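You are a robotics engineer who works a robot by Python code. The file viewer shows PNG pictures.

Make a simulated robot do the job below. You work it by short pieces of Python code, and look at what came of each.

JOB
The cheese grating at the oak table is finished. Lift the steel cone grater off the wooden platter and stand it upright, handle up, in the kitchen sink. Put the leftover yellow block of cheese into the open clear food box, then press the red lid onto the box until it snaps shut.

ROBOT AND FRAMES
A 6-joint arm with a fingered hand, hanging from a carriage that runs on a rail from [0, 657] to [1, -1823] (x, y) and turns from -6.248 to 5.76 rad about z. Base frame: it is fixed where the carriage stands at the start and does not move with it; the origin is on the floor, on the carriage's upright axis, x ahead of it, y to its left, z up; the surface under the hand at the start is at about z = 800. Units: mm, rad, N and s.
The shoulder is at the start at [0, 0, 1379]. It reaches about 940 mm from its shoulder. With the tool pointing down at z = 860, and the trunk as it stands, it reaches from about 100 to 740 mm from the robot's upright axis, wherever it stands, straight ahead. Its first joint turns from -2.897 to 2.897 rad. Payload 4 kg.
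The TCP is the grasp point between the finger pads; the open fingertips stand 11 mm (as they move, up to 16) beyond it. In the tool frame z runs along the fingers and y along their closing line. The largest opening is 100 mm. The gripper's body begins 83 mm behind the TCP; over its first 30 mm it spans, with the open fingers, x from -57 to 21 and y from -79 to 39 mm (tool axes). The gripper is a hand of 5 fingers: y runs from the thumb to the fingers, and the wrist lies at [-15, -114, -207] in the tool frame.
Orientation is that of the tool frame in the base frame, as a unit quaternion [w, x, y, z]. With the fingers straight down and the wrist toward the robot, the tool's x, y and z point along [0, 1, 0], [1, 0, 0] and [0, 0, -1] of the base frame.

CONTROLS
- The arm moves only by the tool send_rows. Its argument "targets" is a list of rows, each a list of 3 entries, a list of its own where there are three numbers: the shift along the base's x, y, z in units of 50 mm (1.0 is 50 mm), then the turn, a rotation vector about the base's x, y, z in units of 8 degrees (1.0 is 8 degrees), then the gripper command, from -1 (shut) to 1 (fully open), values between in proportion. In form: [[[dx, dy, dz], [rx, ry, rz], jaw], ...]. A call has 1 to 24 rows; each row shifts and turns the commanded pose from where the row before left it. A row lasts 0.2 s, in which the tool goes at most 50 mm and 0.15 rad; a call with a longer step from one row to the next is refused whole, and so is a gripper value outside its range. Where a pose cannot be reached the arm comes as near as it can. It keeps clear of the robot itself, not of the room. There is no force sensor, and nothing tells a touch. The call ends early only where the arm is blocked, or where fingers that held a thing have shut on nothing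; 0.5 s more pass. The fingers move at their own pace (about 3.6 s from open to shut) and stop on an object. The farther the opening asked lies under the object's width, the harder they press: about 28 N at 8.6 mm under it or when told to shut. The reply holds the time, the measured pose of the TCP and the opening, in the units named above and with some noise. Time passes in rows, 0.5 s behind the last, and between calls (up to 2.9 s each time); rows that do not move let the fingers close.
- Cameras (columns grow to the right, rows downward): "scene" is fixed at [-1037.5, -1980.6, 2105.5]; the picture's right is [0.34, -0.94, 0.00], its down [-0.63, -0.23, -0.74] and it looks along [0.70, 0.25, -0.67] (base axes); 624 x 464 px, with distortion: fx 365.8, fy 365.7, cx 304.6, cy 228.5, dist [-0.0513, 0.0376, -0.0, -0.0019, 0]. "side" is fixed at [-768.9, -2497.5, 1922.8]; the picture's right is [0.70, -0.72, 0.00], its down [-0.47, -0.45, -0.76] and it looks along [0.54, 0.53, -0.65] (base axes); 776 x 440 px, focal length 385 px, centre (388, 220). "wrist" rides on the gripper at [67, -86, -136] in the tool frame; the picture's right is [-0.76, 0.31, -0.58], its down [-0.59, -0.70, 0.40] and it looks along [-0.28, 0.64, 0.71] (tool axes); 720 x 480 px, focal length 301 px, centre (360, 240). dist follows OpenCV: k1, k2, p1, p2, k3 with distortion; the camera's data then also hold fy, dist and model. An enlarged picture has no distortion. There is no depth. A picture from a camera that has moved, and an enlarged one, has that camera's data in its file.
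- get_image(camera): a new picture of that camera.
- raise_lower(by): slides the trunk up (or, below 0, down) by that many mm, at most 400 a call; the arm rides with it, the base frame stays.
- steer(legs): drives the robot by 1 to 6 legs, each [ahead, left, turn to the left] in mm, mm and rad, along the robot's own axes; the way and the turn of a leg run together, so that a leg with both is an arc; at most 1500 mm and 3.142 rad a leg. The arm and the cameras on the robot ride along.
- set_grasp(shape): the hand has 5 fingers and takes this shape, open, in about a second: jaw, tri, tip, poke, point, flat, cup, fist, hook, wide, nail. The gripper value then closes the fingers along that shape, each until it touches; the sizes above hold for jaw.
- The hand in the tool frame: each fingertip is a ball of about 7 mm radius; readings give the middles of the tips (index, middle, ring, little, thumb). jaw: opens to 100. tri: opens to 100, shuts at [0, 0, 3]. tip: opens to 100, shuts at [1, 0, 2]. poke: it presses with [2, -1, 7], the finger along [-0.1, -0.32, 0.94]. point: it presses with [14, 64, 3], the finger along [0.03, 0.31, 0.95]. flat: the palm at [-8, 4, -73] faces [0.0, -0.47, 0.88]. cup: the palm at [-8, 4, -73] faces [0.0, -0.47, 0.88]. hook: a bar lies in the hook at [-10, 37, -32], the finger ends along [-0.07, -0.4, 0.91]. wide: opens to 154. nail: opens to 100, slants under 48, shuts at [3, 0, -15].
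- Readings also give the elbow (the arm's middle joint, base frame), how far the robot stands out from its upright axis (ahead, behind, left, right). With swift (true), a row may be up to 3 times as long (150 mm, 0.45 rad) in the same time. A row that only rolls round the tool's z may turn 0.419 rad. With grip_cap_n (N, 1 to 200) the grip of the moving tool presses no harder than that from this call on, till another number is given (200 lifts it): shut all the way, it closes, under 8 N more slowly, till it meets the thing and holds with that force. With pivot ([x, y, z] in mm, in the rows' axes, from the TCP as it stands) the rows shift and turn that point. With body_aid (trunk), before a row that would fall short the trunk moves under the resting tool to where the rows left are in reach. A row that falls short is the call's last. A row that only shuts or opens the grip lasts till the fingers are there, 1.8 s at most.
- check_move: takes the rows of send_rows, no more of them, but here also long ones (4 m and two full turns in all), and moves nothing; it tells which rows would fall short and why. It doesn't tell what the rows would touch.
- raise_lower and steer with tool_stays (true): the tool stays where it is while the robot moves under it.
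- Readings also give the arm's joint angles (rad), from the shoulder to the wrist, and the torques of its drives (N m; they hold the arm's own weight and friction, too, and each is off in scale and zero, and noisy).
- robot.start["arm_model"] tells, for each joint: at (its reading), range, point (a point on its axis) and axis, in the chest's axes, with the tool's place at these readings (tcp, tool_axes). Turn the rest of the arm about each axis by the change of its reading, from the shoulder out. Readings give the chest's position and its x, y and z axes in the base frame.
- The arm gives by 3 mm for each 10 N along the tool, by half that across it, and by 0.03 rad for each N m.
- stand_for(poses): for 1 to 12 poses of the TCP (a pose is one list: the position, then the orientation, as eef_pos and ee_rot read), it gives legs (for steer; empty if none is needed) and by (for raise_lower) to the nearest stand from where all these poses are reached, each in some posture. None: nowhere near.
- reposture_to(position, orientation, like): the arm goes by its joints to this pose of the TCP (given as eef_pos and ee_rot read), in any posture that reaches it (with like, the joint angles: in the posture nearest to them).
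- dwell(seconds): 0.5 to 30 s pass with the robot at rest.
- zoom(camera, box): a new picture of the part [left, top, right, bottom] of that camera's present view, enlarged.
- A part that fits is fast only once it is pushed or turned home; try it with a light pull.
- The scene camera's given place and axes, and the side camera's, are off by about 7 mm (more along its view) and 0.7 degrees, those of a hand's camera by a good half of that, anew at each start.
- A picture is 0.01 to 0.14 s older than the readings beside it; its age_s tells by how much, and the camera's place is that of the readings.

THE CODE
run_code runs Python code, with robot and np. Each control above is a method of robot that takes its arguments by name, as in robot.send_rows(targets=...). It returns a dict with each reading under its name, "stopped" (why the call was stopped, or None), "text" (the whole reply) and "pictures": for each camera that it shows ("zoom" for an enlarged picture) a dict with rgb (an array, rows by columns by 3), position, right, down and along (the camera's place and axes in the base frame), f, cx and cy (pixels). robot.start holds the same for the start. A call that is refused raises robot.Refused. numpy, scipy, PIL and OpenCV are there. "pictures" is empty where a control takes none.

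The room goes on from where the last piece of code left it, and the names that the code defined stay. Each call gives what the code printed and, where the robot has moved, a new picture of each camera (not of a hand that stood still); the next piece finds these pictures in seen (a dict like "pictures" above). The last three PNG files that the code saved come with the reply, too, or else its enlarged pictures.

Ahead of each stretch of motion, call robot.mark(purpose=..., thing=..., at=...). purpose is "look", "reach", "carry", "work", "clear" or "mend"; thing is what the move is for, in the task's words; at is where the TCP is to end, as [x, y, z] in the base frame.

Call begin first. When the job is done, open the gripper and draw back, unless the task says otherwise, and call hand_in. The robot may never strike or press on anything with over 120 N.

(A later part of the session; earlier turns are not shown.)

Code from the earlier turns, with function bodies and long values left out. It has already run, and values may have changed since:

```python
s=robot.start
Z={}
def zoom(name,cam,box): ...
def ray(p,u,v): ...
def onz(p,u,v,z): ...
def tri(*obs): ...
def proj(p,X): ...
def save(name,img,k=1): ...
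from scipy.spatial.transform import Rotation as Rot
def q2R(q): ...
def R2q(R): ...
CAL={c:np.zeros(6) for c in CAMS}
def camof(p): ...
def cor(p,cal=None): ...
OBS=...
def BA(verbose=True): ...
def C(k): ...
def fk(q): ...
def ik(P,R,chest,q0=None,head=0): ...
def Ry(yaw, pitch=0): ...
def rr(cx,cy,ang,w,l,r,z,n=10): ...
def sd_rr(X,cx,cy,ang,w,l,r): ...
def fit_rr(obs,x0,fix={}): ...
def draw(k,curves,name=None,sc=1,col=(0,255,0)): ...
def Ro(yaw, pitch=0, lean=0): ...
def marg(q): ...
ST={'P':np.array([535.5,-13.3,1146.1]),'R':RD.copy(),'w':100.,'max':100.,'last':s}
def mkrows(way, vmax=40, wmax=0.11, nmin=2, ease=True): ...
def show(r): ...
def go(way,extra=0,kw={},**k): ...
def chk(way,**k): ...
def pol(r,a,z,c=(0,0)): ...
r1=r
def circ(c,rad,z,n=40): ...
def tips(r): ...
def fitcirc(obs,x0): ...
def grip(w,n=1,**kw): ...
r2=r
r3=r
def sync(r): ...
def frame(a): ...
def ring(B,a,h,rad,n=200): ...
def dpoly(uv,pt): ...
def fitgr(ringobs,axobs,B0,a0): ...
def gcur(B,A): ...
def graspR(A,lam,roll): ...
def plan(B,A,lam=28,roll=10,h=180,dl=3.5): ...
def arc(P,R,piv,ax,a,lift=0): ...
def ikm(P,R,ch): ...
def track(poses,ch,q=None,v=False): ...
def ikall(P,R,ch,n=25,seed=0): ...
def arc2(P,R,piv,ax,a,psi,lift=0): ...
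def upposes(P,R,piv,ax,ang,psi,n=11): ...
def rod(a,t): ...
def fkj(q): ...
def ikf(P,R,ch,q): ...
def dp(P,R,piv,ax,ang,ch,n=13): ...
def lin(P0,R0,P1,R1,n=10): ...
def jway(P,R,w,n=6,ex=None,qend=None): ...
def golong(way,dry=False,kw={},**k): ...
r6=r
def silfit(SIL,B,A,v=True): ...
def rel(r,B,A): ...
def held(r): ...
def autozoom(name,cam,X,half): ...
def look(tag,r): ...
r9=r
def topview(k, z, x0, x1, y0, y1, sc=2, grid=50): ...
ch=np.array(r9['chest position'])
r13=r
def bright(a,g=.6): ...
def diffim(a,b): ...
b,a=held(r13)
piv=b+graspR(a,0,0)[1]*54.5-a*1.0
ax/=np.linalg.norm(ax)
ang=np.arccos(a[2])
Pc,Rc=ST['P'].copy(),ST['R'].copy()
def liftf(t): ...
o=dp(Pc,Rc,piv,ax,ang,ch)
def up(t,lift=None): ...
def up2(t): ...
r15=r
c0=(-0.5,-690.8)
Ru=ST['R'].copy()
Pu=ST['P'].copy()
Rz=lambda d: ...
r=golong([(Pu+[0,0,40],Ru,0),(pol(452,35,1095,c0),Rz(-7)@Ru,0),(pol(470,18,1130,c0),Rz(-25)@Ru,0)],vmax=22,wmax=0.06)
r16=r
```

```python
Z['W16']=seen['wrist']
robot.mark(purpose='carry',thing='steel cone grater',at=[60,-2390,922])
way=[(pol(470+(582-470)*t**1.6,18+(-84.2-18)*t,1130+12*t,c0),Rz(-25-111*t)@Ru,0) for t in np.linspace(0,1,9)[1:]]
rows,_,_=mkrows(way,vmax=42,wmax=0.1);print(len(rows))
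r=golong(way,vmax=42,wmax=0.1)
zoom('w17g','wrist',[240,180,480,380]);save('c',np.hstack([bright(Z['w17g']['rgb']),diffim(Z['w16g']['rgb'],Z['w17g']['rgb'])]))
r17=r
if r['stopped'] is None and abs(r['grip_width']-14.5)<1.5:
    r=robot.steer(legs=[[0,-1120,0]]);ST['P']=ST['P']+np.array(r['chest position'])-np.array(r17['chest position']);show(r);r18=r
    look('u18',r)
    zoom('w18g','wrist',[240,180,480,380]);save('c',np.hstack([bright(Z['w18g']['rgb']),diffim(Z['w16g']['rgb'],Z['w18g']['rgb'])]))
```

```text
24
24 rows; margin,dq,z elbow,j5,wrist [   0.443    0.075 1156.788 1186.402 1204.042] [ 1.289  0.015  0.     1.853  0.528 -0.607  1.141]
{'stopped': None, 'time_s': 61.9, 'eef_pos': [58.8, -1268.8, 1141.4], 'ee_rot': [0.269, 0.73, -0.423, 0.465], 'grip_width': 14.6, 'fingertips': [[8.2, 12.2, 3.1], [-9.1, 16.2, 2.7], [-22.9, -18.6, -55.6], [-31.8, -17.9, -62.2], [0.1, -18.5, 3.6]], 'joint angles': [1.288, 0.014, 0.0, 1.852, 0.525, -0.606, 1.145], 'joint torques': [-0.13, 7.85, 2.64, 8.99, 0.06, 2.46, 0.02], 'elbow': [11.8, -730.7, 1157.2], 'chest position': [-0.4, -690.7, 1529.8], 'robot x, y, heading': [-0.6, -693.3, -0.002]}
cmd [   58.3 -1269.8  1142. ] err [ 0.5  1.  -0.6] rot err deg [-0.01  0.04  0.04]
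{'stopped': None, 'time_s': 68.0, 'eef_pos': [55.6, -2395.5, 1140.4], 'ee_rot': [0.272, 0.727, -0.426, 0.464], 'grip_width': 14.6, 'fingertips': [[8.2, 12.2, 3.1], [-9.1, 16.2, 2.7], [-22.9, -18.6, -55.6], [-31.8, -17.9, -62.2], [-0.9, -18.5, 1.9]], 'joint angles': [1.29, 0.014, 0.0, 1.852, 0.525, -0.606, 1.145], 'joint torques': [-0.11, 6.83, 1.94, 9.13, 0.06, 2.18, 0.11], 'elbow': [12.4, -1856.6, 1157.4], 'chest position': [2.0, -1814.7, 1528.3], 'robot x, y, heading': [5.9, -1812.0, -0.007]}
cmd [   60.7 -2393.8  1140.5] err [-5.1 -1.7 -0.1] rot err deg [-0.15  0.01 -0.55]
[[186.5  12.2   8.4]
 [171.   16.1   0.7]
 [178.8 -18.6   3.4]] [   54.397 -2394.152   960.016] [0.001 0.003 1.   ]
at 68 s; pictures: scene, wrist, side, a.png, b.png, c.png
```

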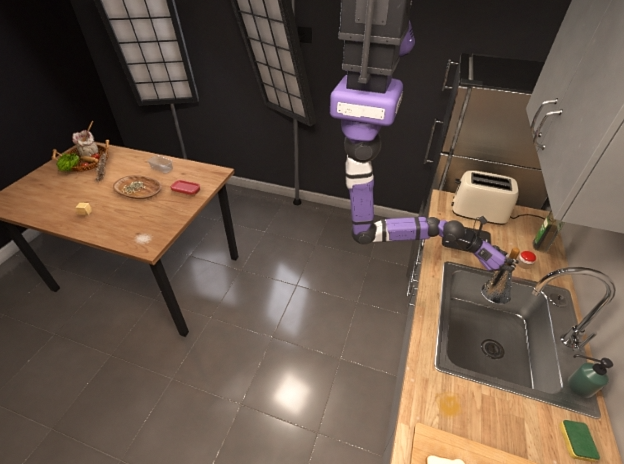

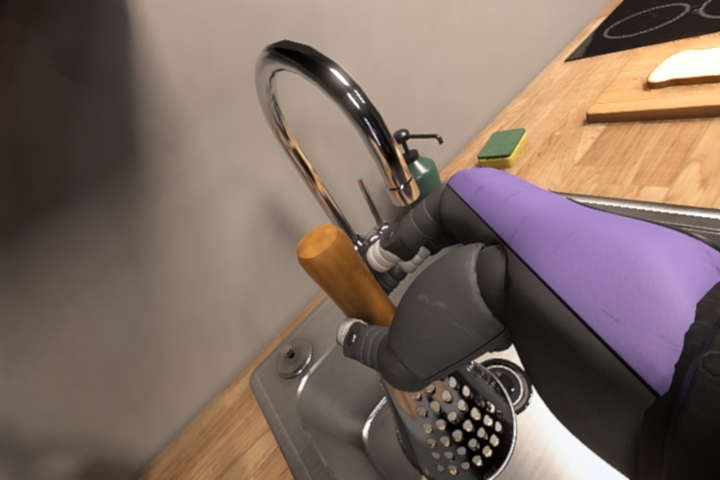

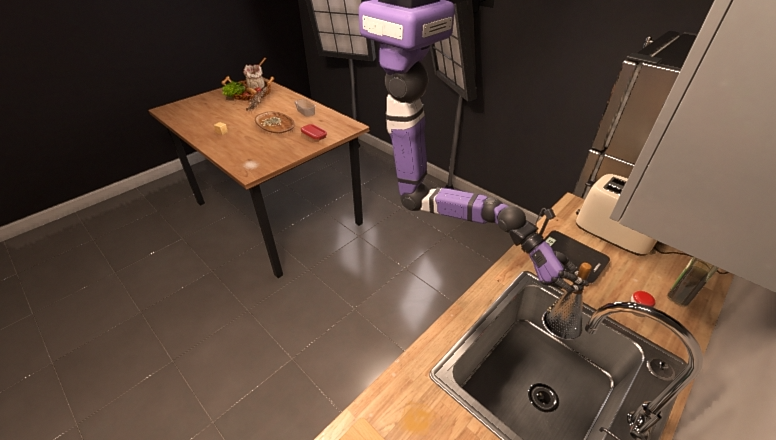

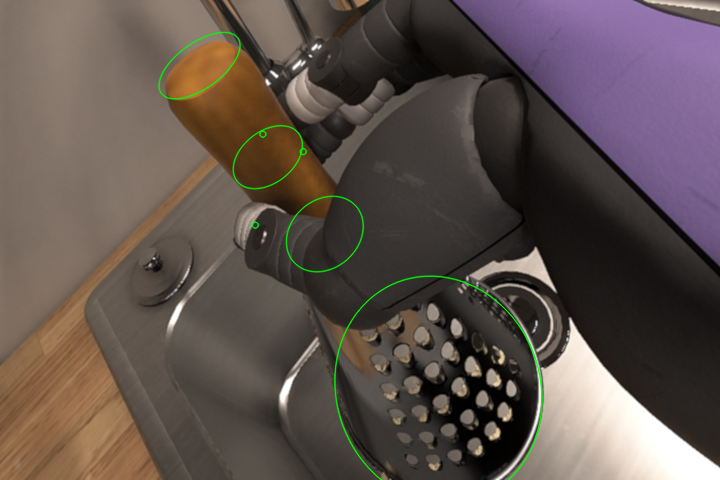

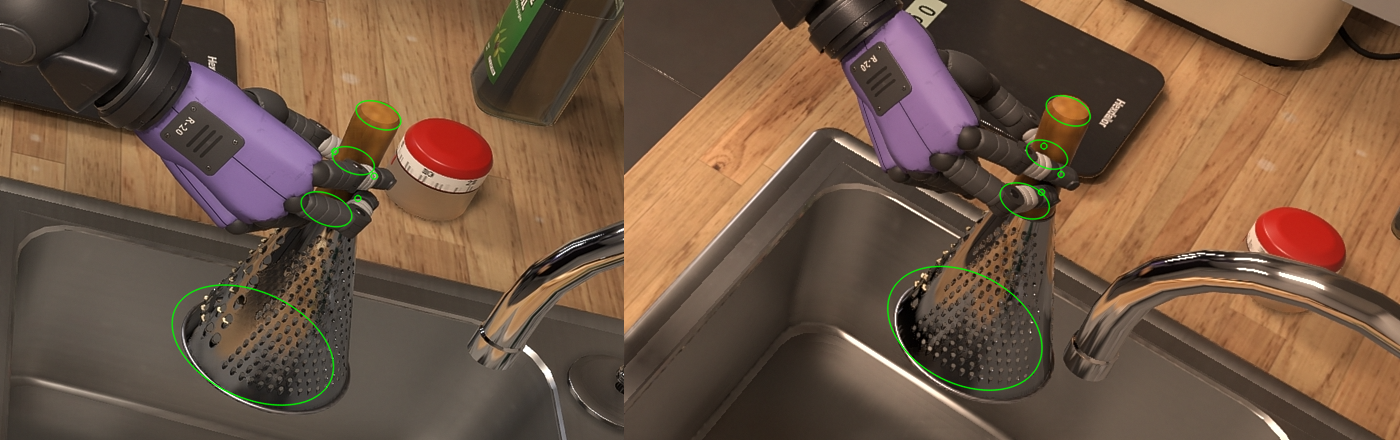

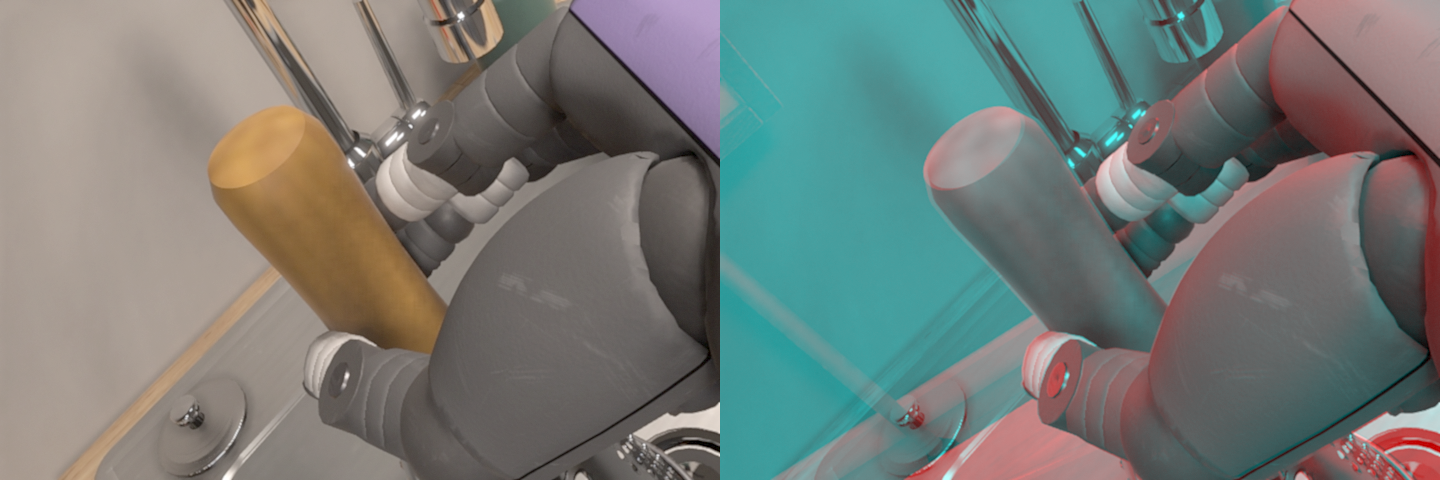

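```python
Z['W18']=seen['wrist']
prs=[(s,'W'),(r1,'W1'),(r1,'w1g'),(r1,'w1b'),(r2,'W2'),(r3,'W3'),(r6,'W6'),(r6,'w6g'),(r9,'W9'),(r15,'u15w'),(r15,'w15g'),(r16,'u16w'),(r16,'W16'),(r18,'u18w'),(r18,'W18')]
for r_,k in prs:
    R=q2R(r_['ee_rot']);p=Z[k];print(k,(R.T@(p['position']-r_['eef_pos'])).round(1),np.degrees(Rot.from_matrix(R.T@np.c_[p['right'],p['down'],p['along']]).as_rotvec()).round(2))
zoom('w18d','wrist',[440,330,590,430]);zoom('w18k','wrist',[240,170,570,390])
autozoom('b18s','scene',[54,-2400,1060],150);autozoom('b18d','side',[54,-2400,1060],130)
save('a',np.hstack([bright(Z['w18d']['rgb']),bright(Z['w18k']['rgb'])]));save('b',bright(Z['b18s']['rgb']),2);save('c',bright(Z['b18d']['rgb']),2)
```

```text
W [  67.   -86.3 -136. ] [-37.41  45.57 138.94]
W1 [  67.2  -87.  -136.6] [-37.52  45.37 138.93]
w1g [  67.2  -87.  -136.6] [-37.52  45.37 138.93]
w1b [  67.2  -87.  -136.6] [-37.52  45.37 138.93]
W2 [  67.9  -86.6 -135.9] [-37.7   45.5  138.77]
W3 [  67.3  -86.1 -135.1] [-37.93  45.31 138.72]
W6 [  66.9  -85.8 -135.8] [-37.72  45.46 138.98]
w6g [  66.9  -85.8 -135.8] [-37.72  45.46 138.98]
W9 [  66.6  -86.3 -135.9] [-37.74  45.54 138.9 ]
u15w [  64.7  -85.7 -135.6] [-37.77  45.45 138.85]
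w15g [  64.7  -85.6 -135.6] [-37.77  45.45 138.85]
u16w [  67.4  -86.6 -135. ] [-37.57  45.6  138.74]
W16 [  67.4  -86.6 -135. ] [-37.57  45.6  138.74]
u18w [  65.9  -85.9 -137.5] [-37.69  45.33 138.83]
W18 [  65.9  -85.9 -137.5] [-37.69  45.33 138.83]
at 68 s; pictures: a.png, b.png, c.png
```

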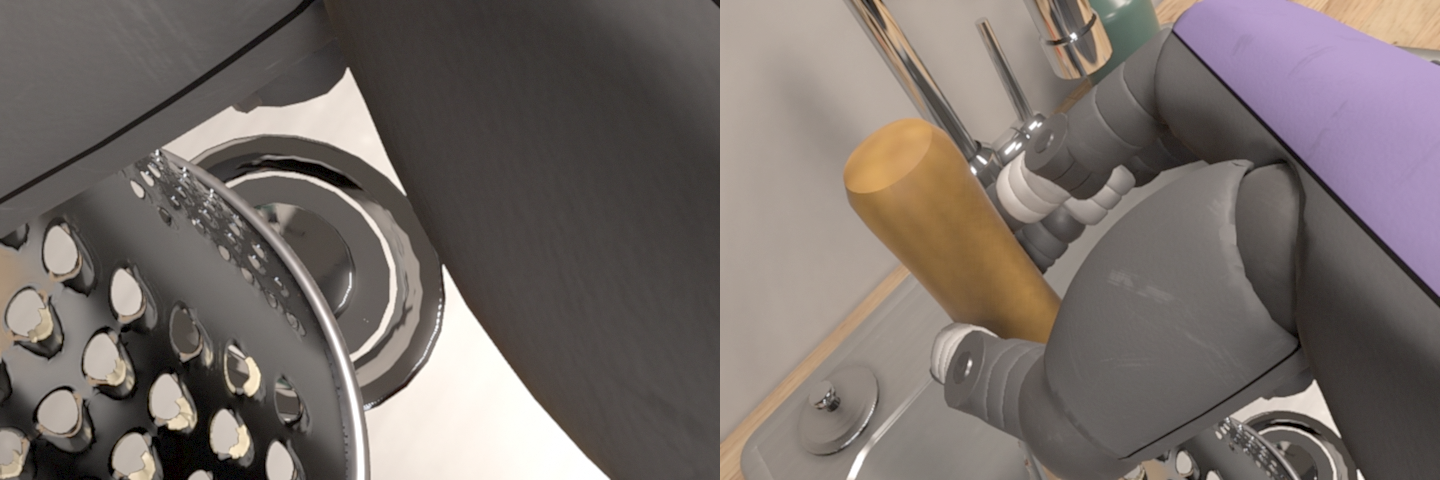

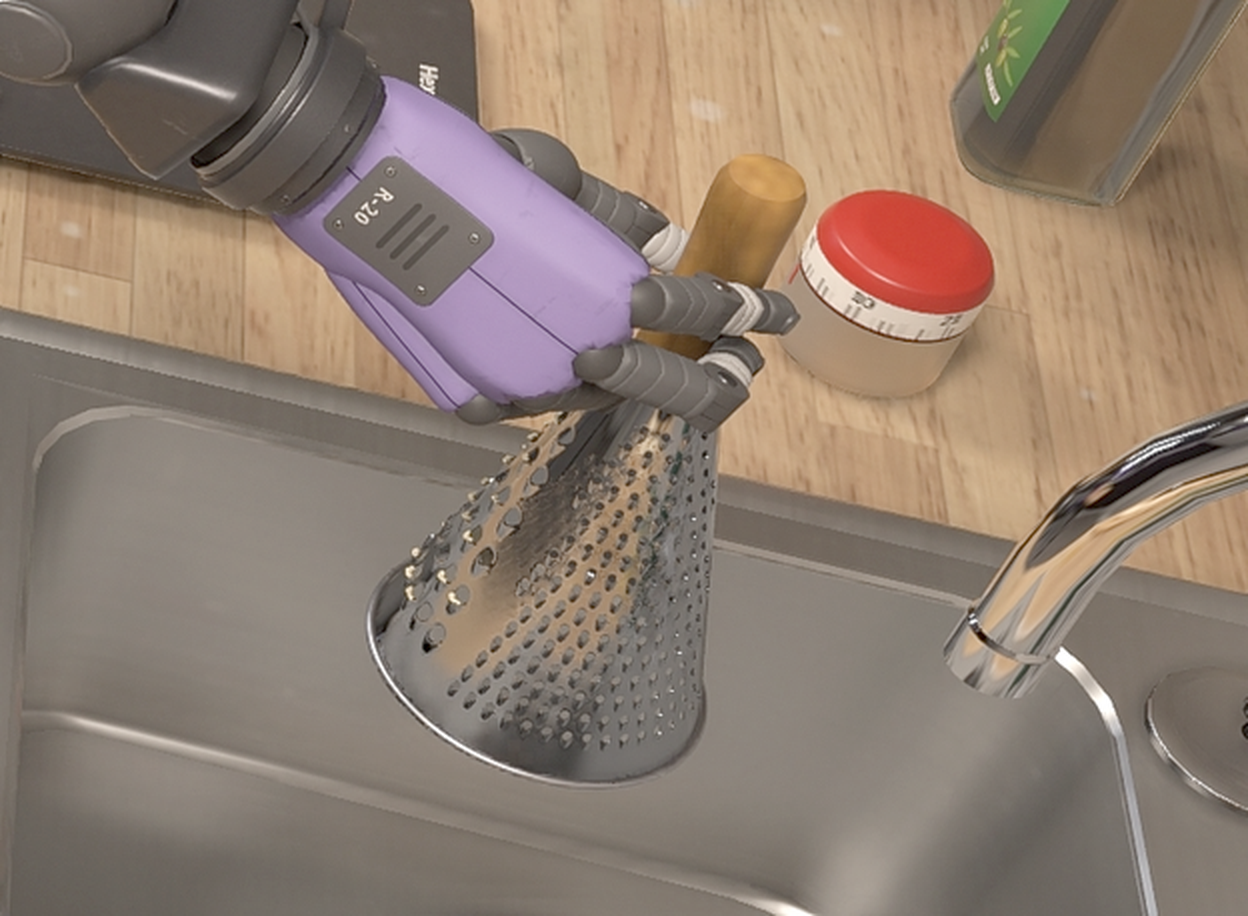

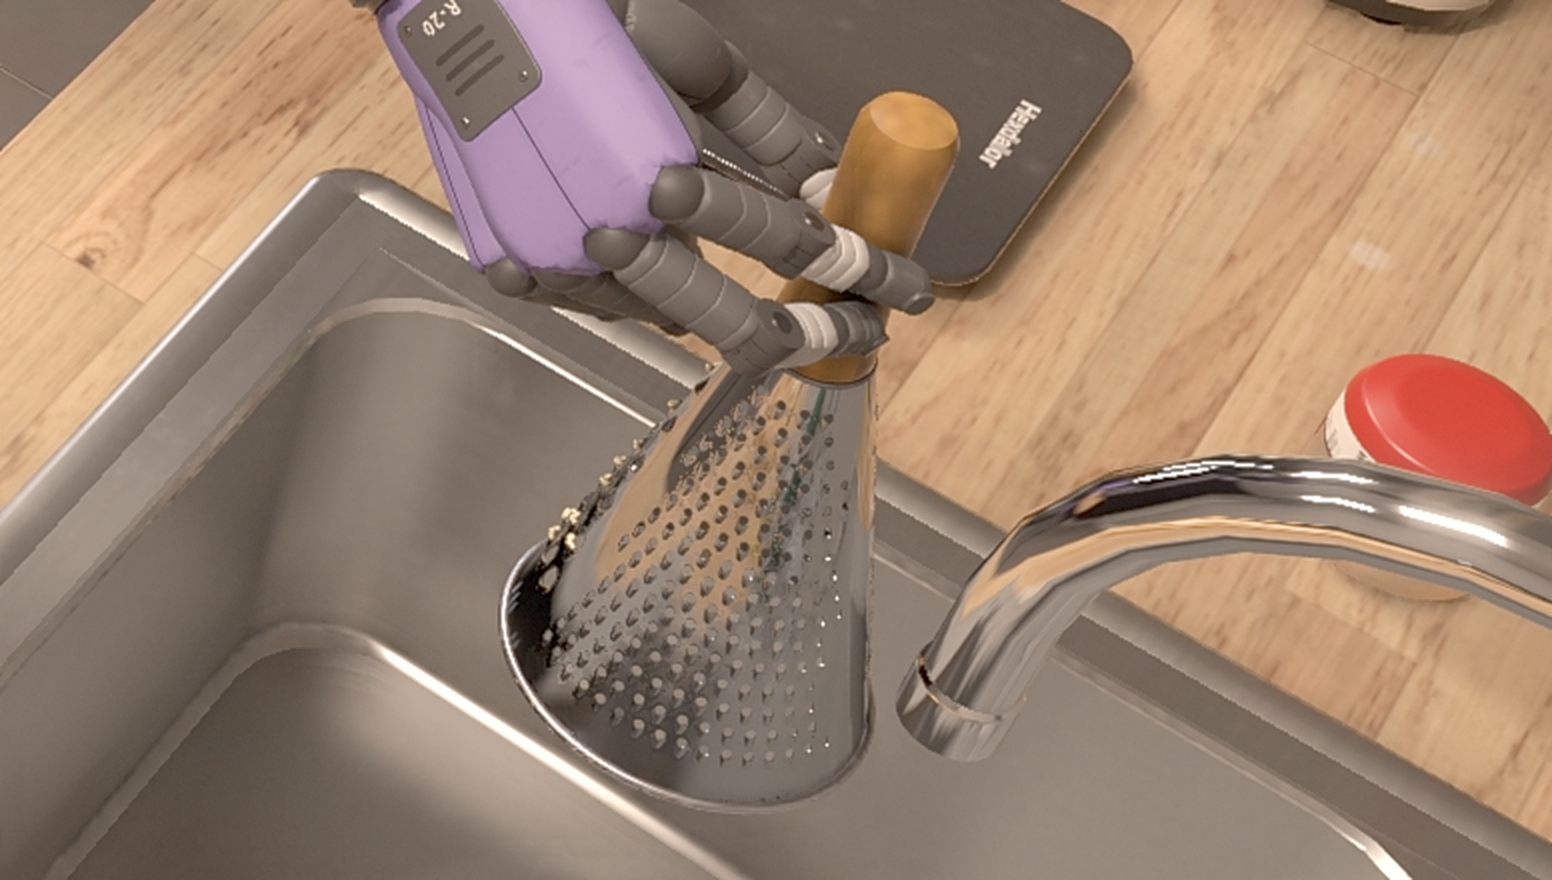

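```python
OBS['ht18']=[('b18s',385,88),('b18d',455,60),('w18k',165,162)]
OBS['knob'].append(('w18k',102,391));OBS['spout'].append(('w18k',365,62))
OBS['drain']=[('drs',319.5,226),('drd',394.5,227)]
PP=BA(False);print(CAL)
for n in ['ht18','knob','spout','knot','drain','tknot']:print(n,PP[n])
print('drain ring',fitcirc({'w18d':[(195,157),(240,137),(290,135),(350,155),(400,190),(443,275),(440,325),(415,375),(370,407)],'drs':[(199,195),(225,137),(275,123),(350,142),(420,200),(440,258),(415,310),(360,327),(290,311),(225,260)],'drd':[(267,190),(300,123),(355,106),(440,130),(505,200),(521,260),(495,323),(430,347),(350,324),(285,255)]},[-56,-2461,740,46]))
b,a=held(r18)
b2,a2,e=fitgr({'b18s':[(200,285),(185,316),(195,345),(225,371),(265,388),(300,391),(335,379),(351,354)],'b18d':[(263,277),(252,306),(260,343),(290,377),(330,399),(375,404),(415,391),(436,358)],'w18d':[(170,156),(245,205),(305,280),(345,365),(362,450)]},[('b18s',234.5,385,88),('b18d',234.5,455,60),('w18k',234.5,165,162)],b,a)
print(b,a,'\n',b2,a2,e)
```

```text
{'scene': array([ 5.324, -2.494,  9.953,  0.083,  0.139,  0.506]), 'side': array([-4.105,  2.628,  2.181, -0.156,  0.013,  0.308]), 'wrist': array([-2.096, -1.967, -0.972,  0.026, -0.316, -0.063])}
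ht18 [   57.243 -2391.1    1190.353]
knob [  135.772 -2656.185   933.946]
spout [  -56.476 -2472.671  1111.629]
knot [  113.522 -2163.694   902.946]
drain [  -52.296 -2458.288   731.917]
tknot [ 562.641 -599.885  800.821]
drain ring (array([  -53.545, -2456.378,   735.34 ,    46.187]), array([-1.4, -0.4,  0. ,  0.1,  1.3,  1.7,  1.2,  0.9,  0.2, -0.5, -0.5,
       -0.4,  0. ,  1.2,  0.4, -0.9, -0.9,  0. ,  0.5, -1. , -1.3, -1.2,
        0.2,  0.5,  0.6,  0.2,  0.1,  0.2, -0.8]))
[   54.397 -2394.152   960.016] [0.001 0.003 1.   ] 
 [   50.047 -2399.352   955.86 ] [0.031 0.035 0.999] [ 0.1  0.5  1.8  0.8  0.   1.2  2.5  0.2  0.2  1.7  0.   1.1  1.9  0.8
  0.8  2.9  0.7  0.1  0.   0.7  1.5 -1.   0.4  0.4  0.8  0.   0.2]
at 68 s; pictures: none, as the robot has not moved
```

```python
Rm=q2R(r18['ee_rot']);Pm=np.array(r18['eef_pos']);Bt=Rm.T@(b2-Pm);At=Rm.T@a2
sync(r18);ST['P']+=[0,0,.6]
cx_=np.cross(a2,[0,0,1]);Q=Rot.from_rotvec(cx_).as_matrix();Rk=Q@ST['R']
Pk=np.array([52,-2390,747.])-Rk@Bt;print(Pk)
robot.mark(purpose='carry',thing='steel cone grater',at=(Pk-[0,0,12]).round(0).tolist())
r=golong([(Pk,Rk,0)],vmax=26)
r19=r;look('u19',r);Z['W19']=robot.get_image(camera='wrist')['pictures']['wrist']
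zoom('w19g','wrist',[240,180,480,380]);zoom('w19k','wrist',[330,300,600,480]);save('c',np.hstack([bright(Z['w19k']['rgb']),diffim(Z['w18g']['rgb'],Z['w19g']['rgb'])]))
```

```text
[   51.87  -2392.554   931.646]
10 rows; margin,dq,z elbow,j5,wrist [   0.717    0.104 1157.063 1038.697 1012.989] [ 1.346  0.087  0.     1.124  0.368 -0.048  1.461]
{'stopped': None, 'time_s': 70.4, 'eef_pos': [51.7, -2390.9, 931.7], 'ee_rot': [0.253, 0.725, -0.437, 0.468], 'grip_width': 14.5, 'fingertips': [[8.2, 12.2, 3.1], [-9.1, 16.2, 2.7], [-22.9, -18.6, -55.6], [-31.8, -17.9, -62.2], [0.2, -19.5, 2.8]], 'joint angles': [1.337, 0.08, 0.0, 1.131, 0.367, -0.045, 1.461], 'joint torques': [-0.22, 8.0, 2.46, 8.38, 0.58, 2.22, 0.19], 'elbow': [16.2, -1884.7, 1162.1], 'chest position': [2.0, -1814.8, 1528.3], 'robot x, y, heading': [5.9, -1812.1, -0.007]}
cmd [   51.9 -2392.6   931.6] err [-0.2  1.7  0.1] rot err deg [-0.08  0.05  0.12]
[[190.1  13.8   8.5]
 [174.6  17.1   0.6]
 [184.5 -18.2   4.8]] [   51.662 -2388.599   747.051] [0.001 0.001 1.   ]
at 70 s; pictures: scene, wrist, side, a.png, b.png, c.png
```

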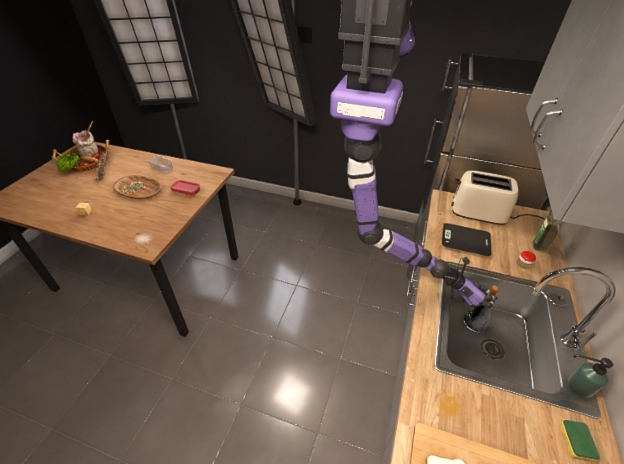

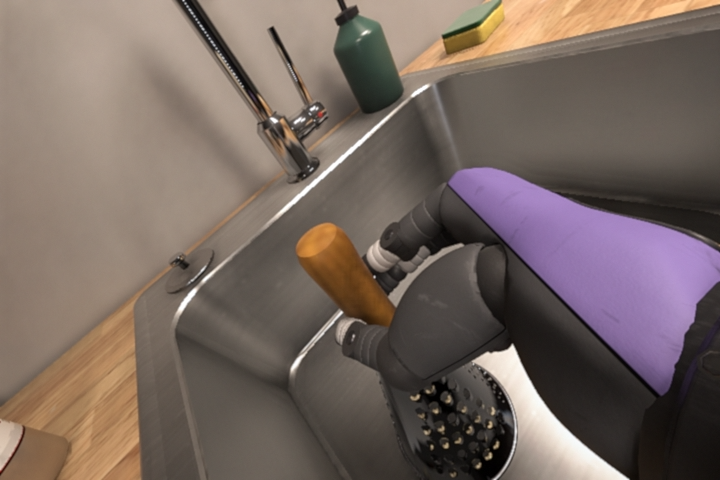

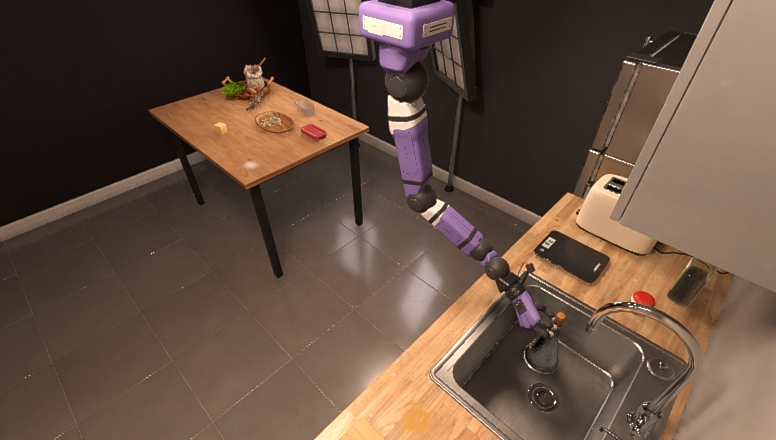

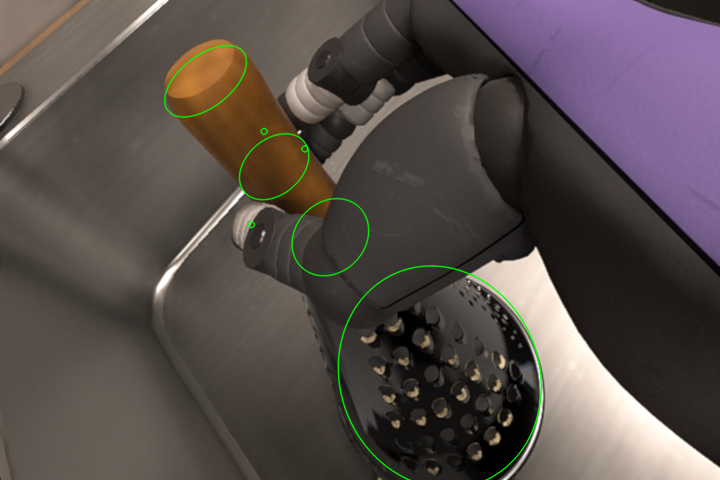

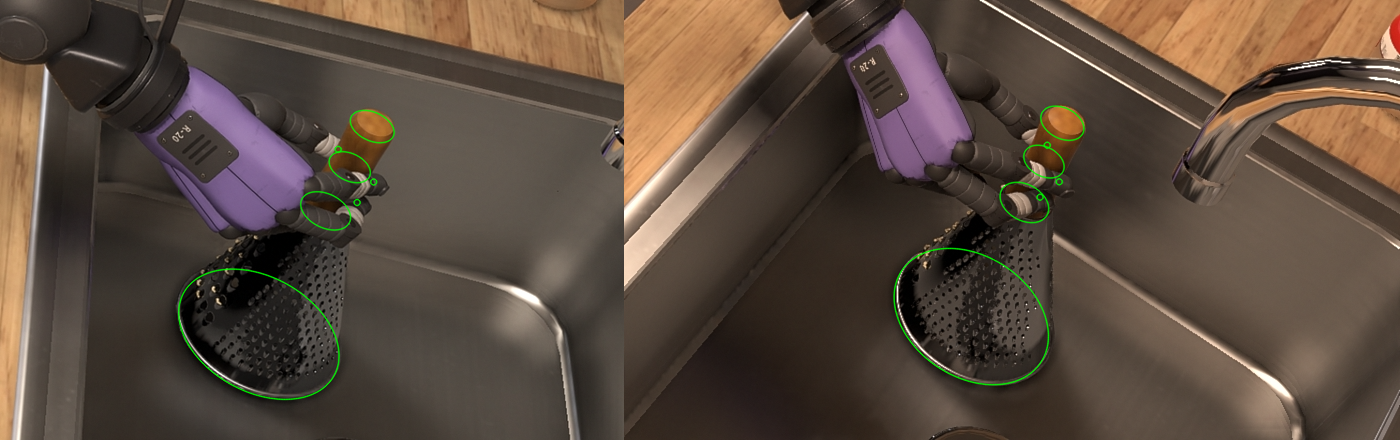

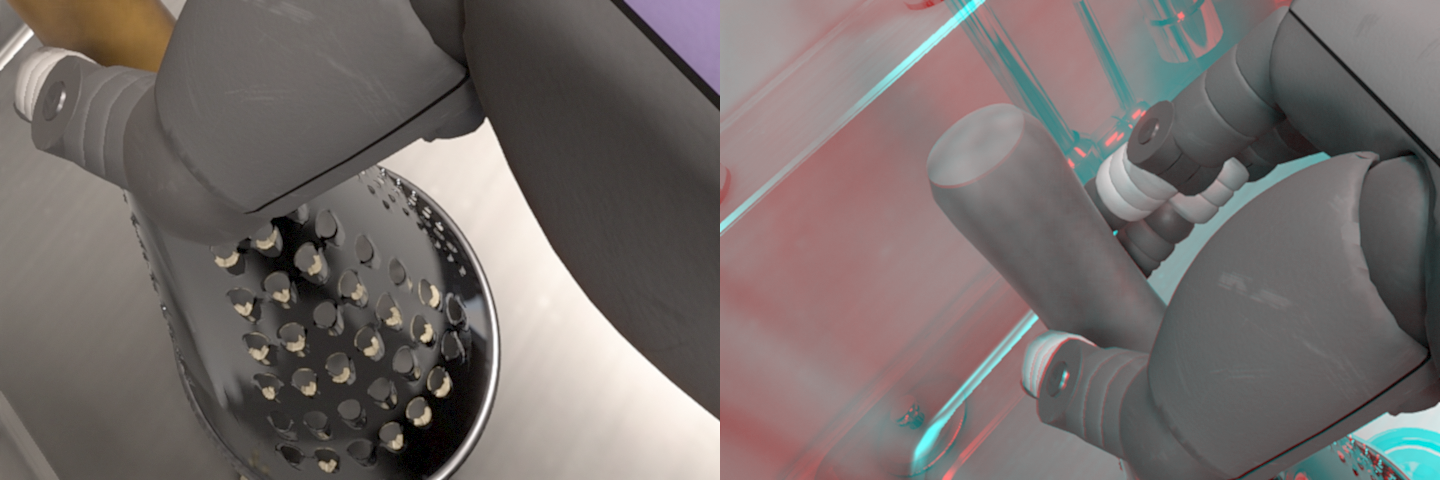

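```python
zoom('k19d','side',[505,305,641,382]);
r=go([(ST['P']-[0,0,7],Rk,0)],vmax=4,ease=False)
r20=r
zoom('k20d','side',[505,305,641,382]);zoom('w20g','wrist',[240,180,480,380])
save('a',np.hstack([bright(Z['k20d']['rgb']),diffim(Z['k19d']['rgb'],Z['k20d']['rgb'])]));save('c',np.hstack([bright(Z['w20g']['rgb']),diffim(Z['w19g']['rgb'],Z['w20g']['rgb'])]))
```

```text
2 rows
{'stopped': None, 'time_s': 71.0, 'eef_pos': [52.5, -2391.3, 926.1], 'ee_rot': [0.253, 0.725, -0.437, 0.468], 'grip_width': 14.5, 'fingertips': [[8.2, 12.2, 3.1], [-9.1, 16.2, 2.7], [-22.9, -18.6, -55.6], [-31.8, -17.9, -62.2], [0.2, -19.5, 2.8]], 'joint angles': [1.335, 0.094, 0.0, 1.091, 0.368, -0.021, 1.47], 'joint torques': [0.14, 8.1, 2.2, 7.87, 0.57, 2.32, 0.21], 'elbow': [18.5, -1884.6, 1161.8], 'chest position': [2.0, -1814.9, 1528.3], 'robot x, y, heading': [5.9, -1812.1, -0.007]}
cmd [   51.9 -2392.6   924.6] err [0.6 1.3 1.5] rot err deg [-0.08  0.05  0.12]
at 71 s; pictures: scene, wrist, side, a.png, c.png
```

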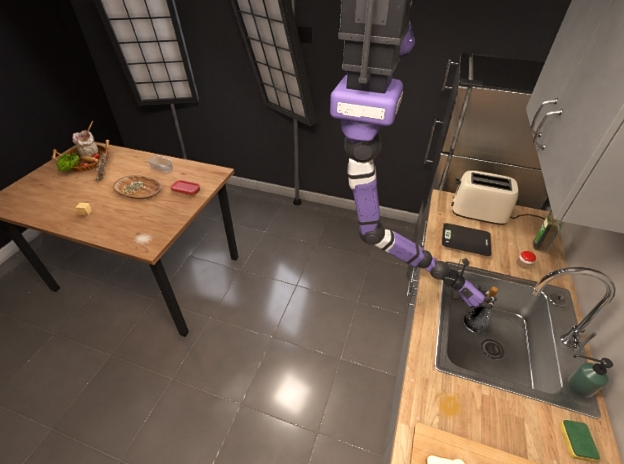

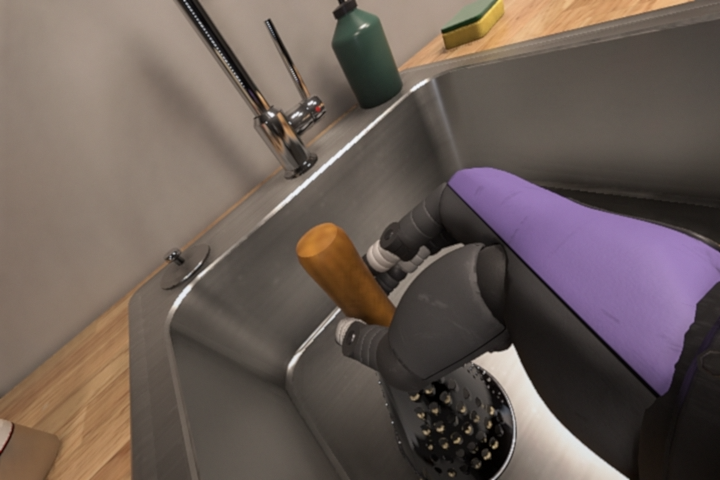

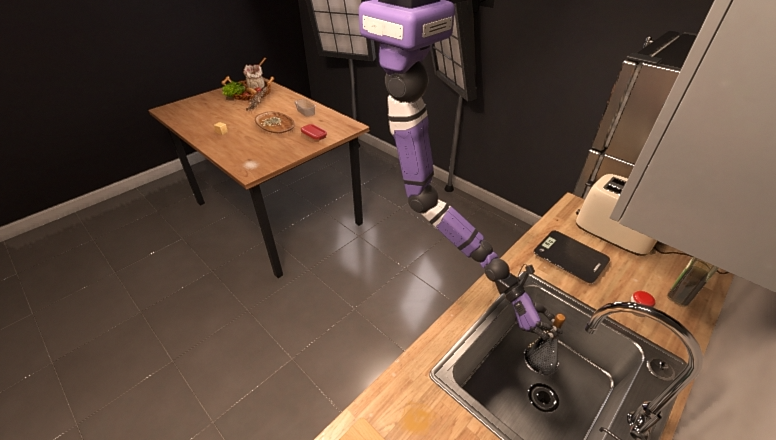

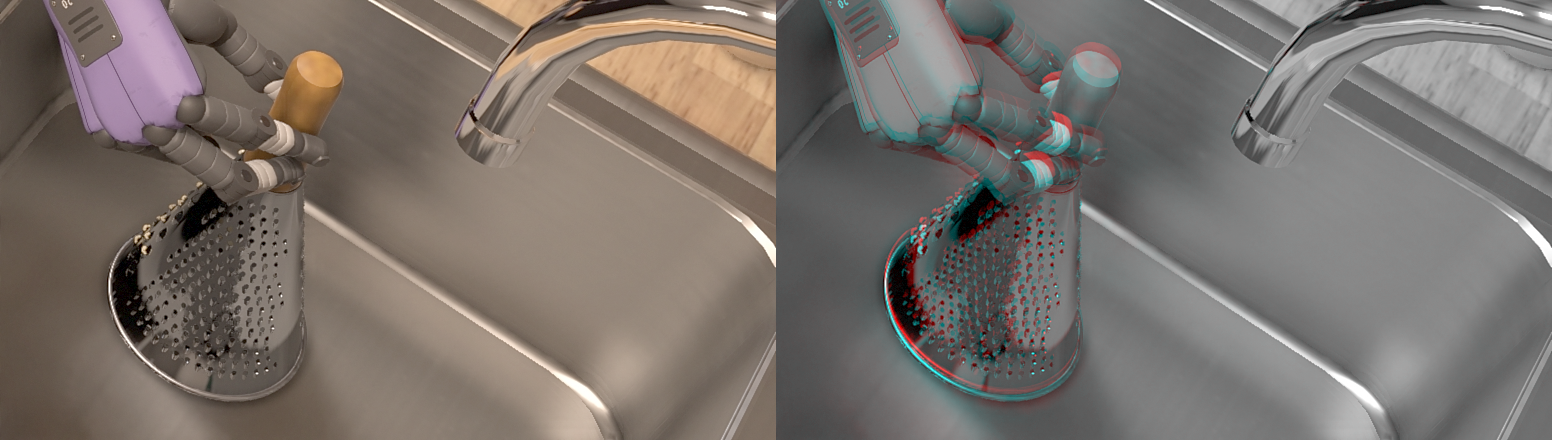

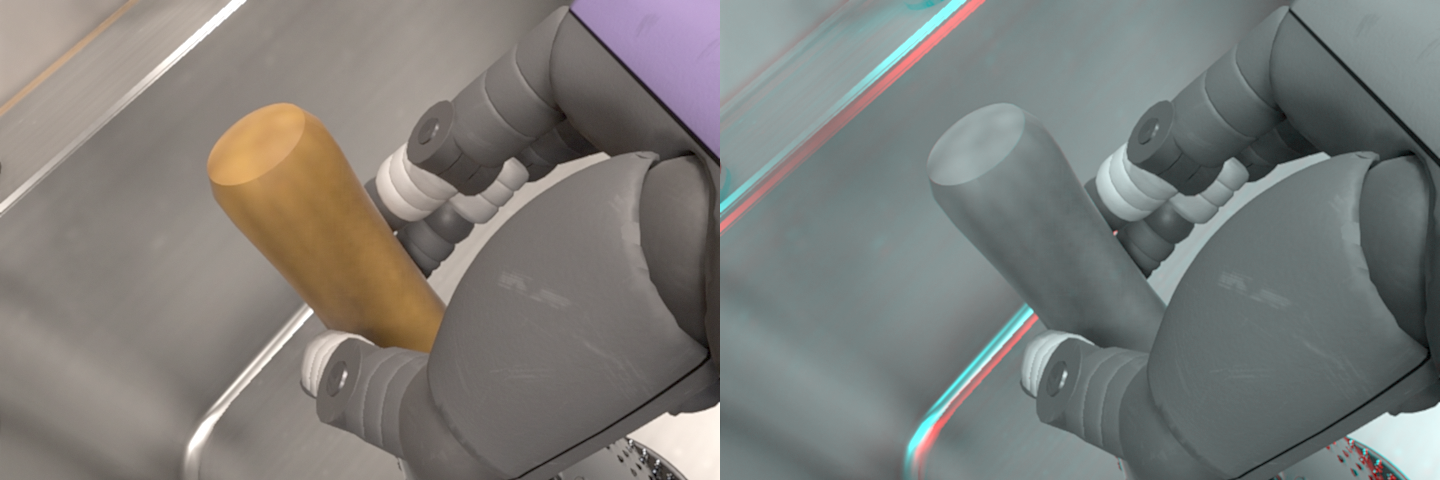

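```python
r=go([(ST['P']-[0,0,7],Rk,0)],vmax=2.5,ease=False)
r21=r
zoom('k21d','side',[505,305,641,382]);zoom('w21g','wrist',[240,180,480,380])
save('a',np.hstack([bright(Z['k21d']['rgb']),diffim(Z['k20d']['rgb'],Z['k21d']['rgb'])]));save('c',np.hstack([bright(Z['w21g']['rgb']),diffim(Z['w20g']['rgb'],Z['w21g']['rgb'])]))
```

```text
3 rows
{'stopped': None, 'time_s': 71.9, 'eef_pos': [53.0, -2395.2, 922.9], 'ee_rot': [0.256, 0.725, -0.434, 0.47], 'grip_width': 14.2, 'fingertips': [[8.8, 11.5, 3.0], [-9.1, 16.2, 2.7], [-22.9, -18.6, -55.6], [-31.8, -17.9, -62.2], [0.8, -18.0, 2.7]], 'joint angles': [1.335, 0.105, 0.0, 1.059, 0.367, 0.003, 1.478], 'joint torques': [1.09, 3.75, 2.31, 4.52, 0.89, -0.83, -0.12], 'elbow': [19.5, -1891.9, 1167.0], 'chest position': [1.9, -1815.8, 1528.2], 'robot x, y, heading': [5.9, -1812.1, -0.007]}
cmd [   51.9 -2392.6   917.6] err [ 1.1 -2.6  5.3] rot err deg [-0.59  0.12  0.27]
at 72 s; pictures: scene, wrist, side, a.png, c.png
```

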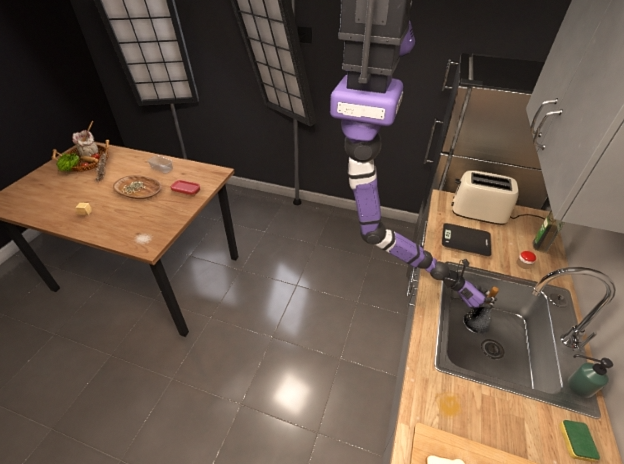

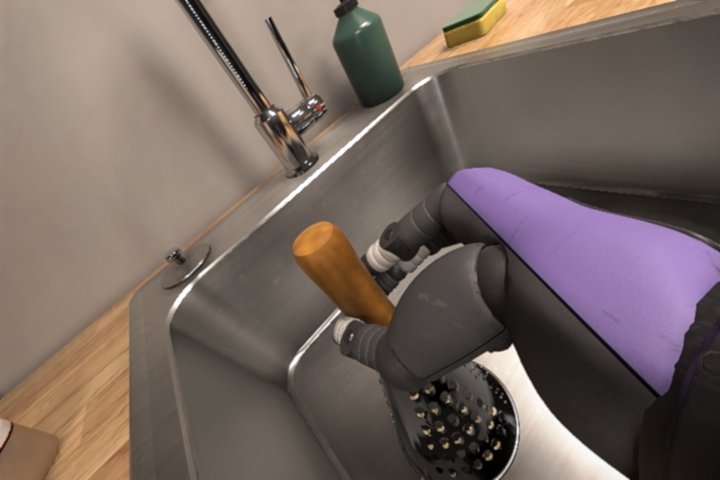

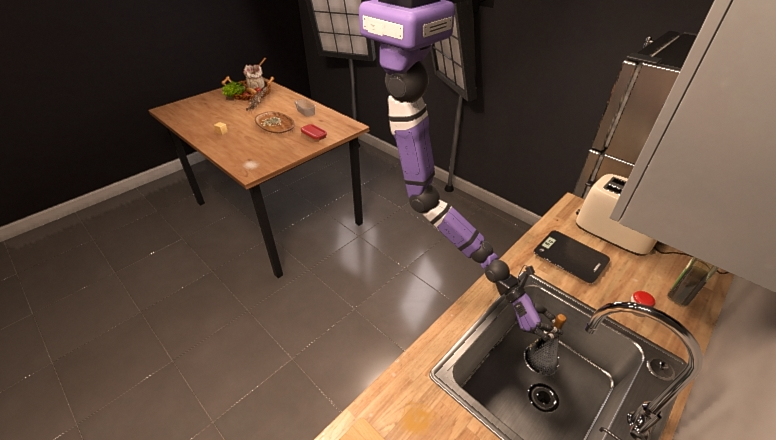

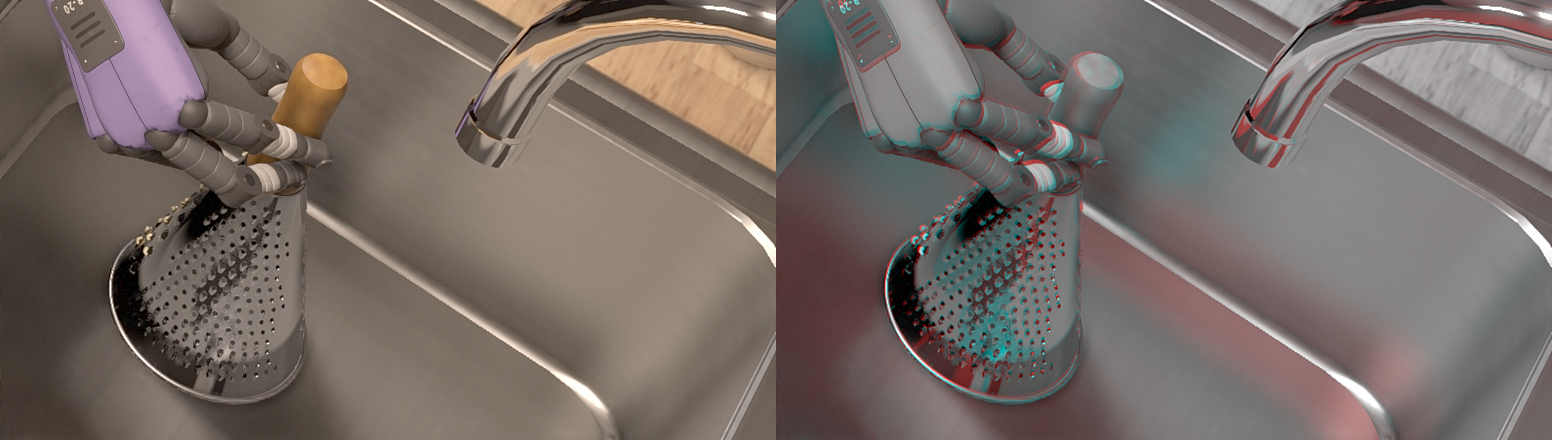

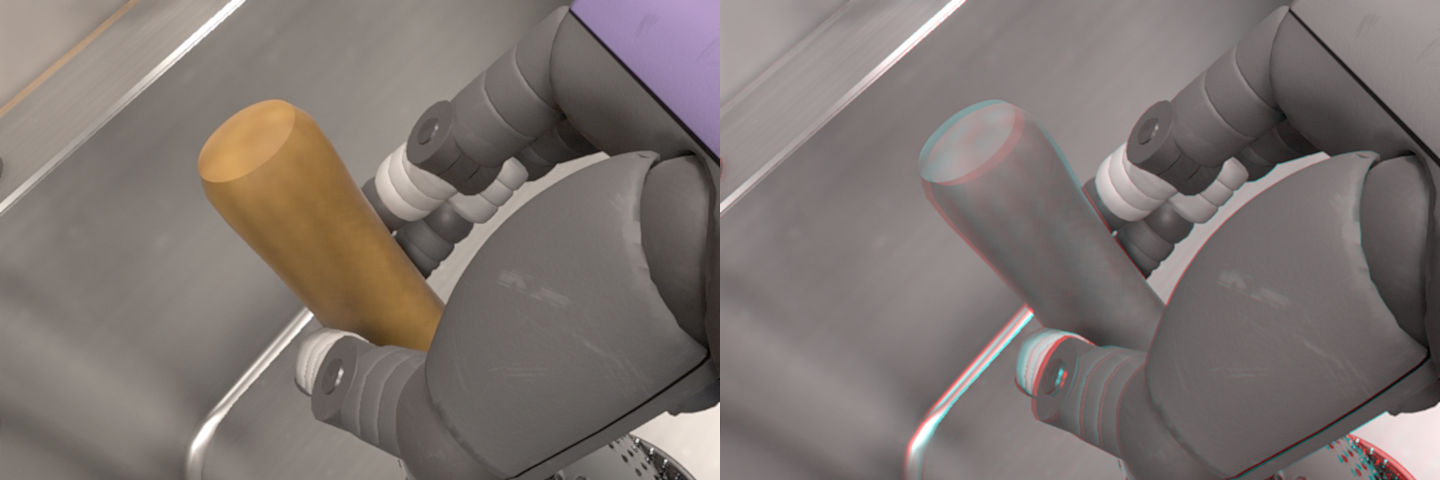

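```python
Pback=ST['P']+[0,0,5]-Rk[:,2]*62
Pup=np.array([15,-2290,1060.])
robot.mark(purpose='clear',thing='steel cone grater',at=Pup.tolist())
r=robot.send_rows(targets=[[[0,0,.1],[0,0,0],-1],[[0,0,0],[0,0,0],0.1]]);ST['P']=ST['P']+[0,0,5];ST['w']=55;show(r)
zoom('w22g','wrist',[240,180,480,380])
if r['grip_width']>45:
    r=golong([(Pback,Rk,65),(Pup,Rk,90)],vmax=25)
r22=r
zoom('k22d','side',[485,285,661,385]);zoom('k22s','scene',[440,265,560,355])
```

```text
{'stopped': None, 'time_s': 73.6, 'eef_pos': [52.3, -2391.5, 922.8], 'ee_rot': [0.251, 0.726, -0.438, 0.468], 'grip_width': 57.7, 'fingertips': [[9.1, 34.4, 3.8], [-9.2, 33.8, 4.6], [-22.7, -17.0, -41.1], [-33.6, -15.5, -49.8], [0.4, -36.5, 2.0]], 'joint angles': [1.337, 0.098, 0.0, 1.079, 0.365, -0.014, 1.473], 'joint torques': [-0.15, 7.33, 2.39, 7.36, 0.54, 1.75, 0.05], 'elbow': [17.1, -1890.5, 1163.7], 'chest position': [1.6, -1815.3, 1528.1], 'robot x, y, heading': [5.9, -1812.1, -0.007]}
cmd [   51.9 -2392.6   922.6] err [0.4 1.1 0.2] rot err deg [ 0.17 -0.03  0.19]
10 rows; margin,dq,z elbow,j5,wrist [   0.646    0.106 1155.087 1031.991 1003.99 ] [ 1.402 -0.298  0.     1.92   0.35  -0.43   1.305]
{'stopped': None, 'time_s': 76.0, 'eef_pos': [15.9, -2288.2, 1061.0], 'ee_rot': [0.252, 0.726, -0.437, 0.467], 'grip_width': 89.6, 'fingertips': [[8.9, 51.3, 0.8], [-8.5, 51.6, 3.4], [-22.7, -17.0, -41.1], [-33.1, -16.4, -49.2], [0.1, -52.3, 3.3]], 'joint angles': [1.395, -0.302, 0.0, 1.92, 0.346, -0.429, 1.306], 'joint torques': [-0.05, 2.2, 2.37, 8.19, 0.32, 1.92, 0.15], 'elbow': [-9.3, -1742.3, 1161.5], 'chest position': [1.6, -1815.3, 1528.1], 'robot x, y, heading': [5.9, -1812.1, -0.007]}
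cmd [   15. -2290.  1060.] err [0.9 1.8 1. ] rot err deg [0.08 0.14 0.2 ]
at 76 s; pictures: scene, wrist, side, 157_zoom.png, 159_zoom.png, 160_zoom.png
```

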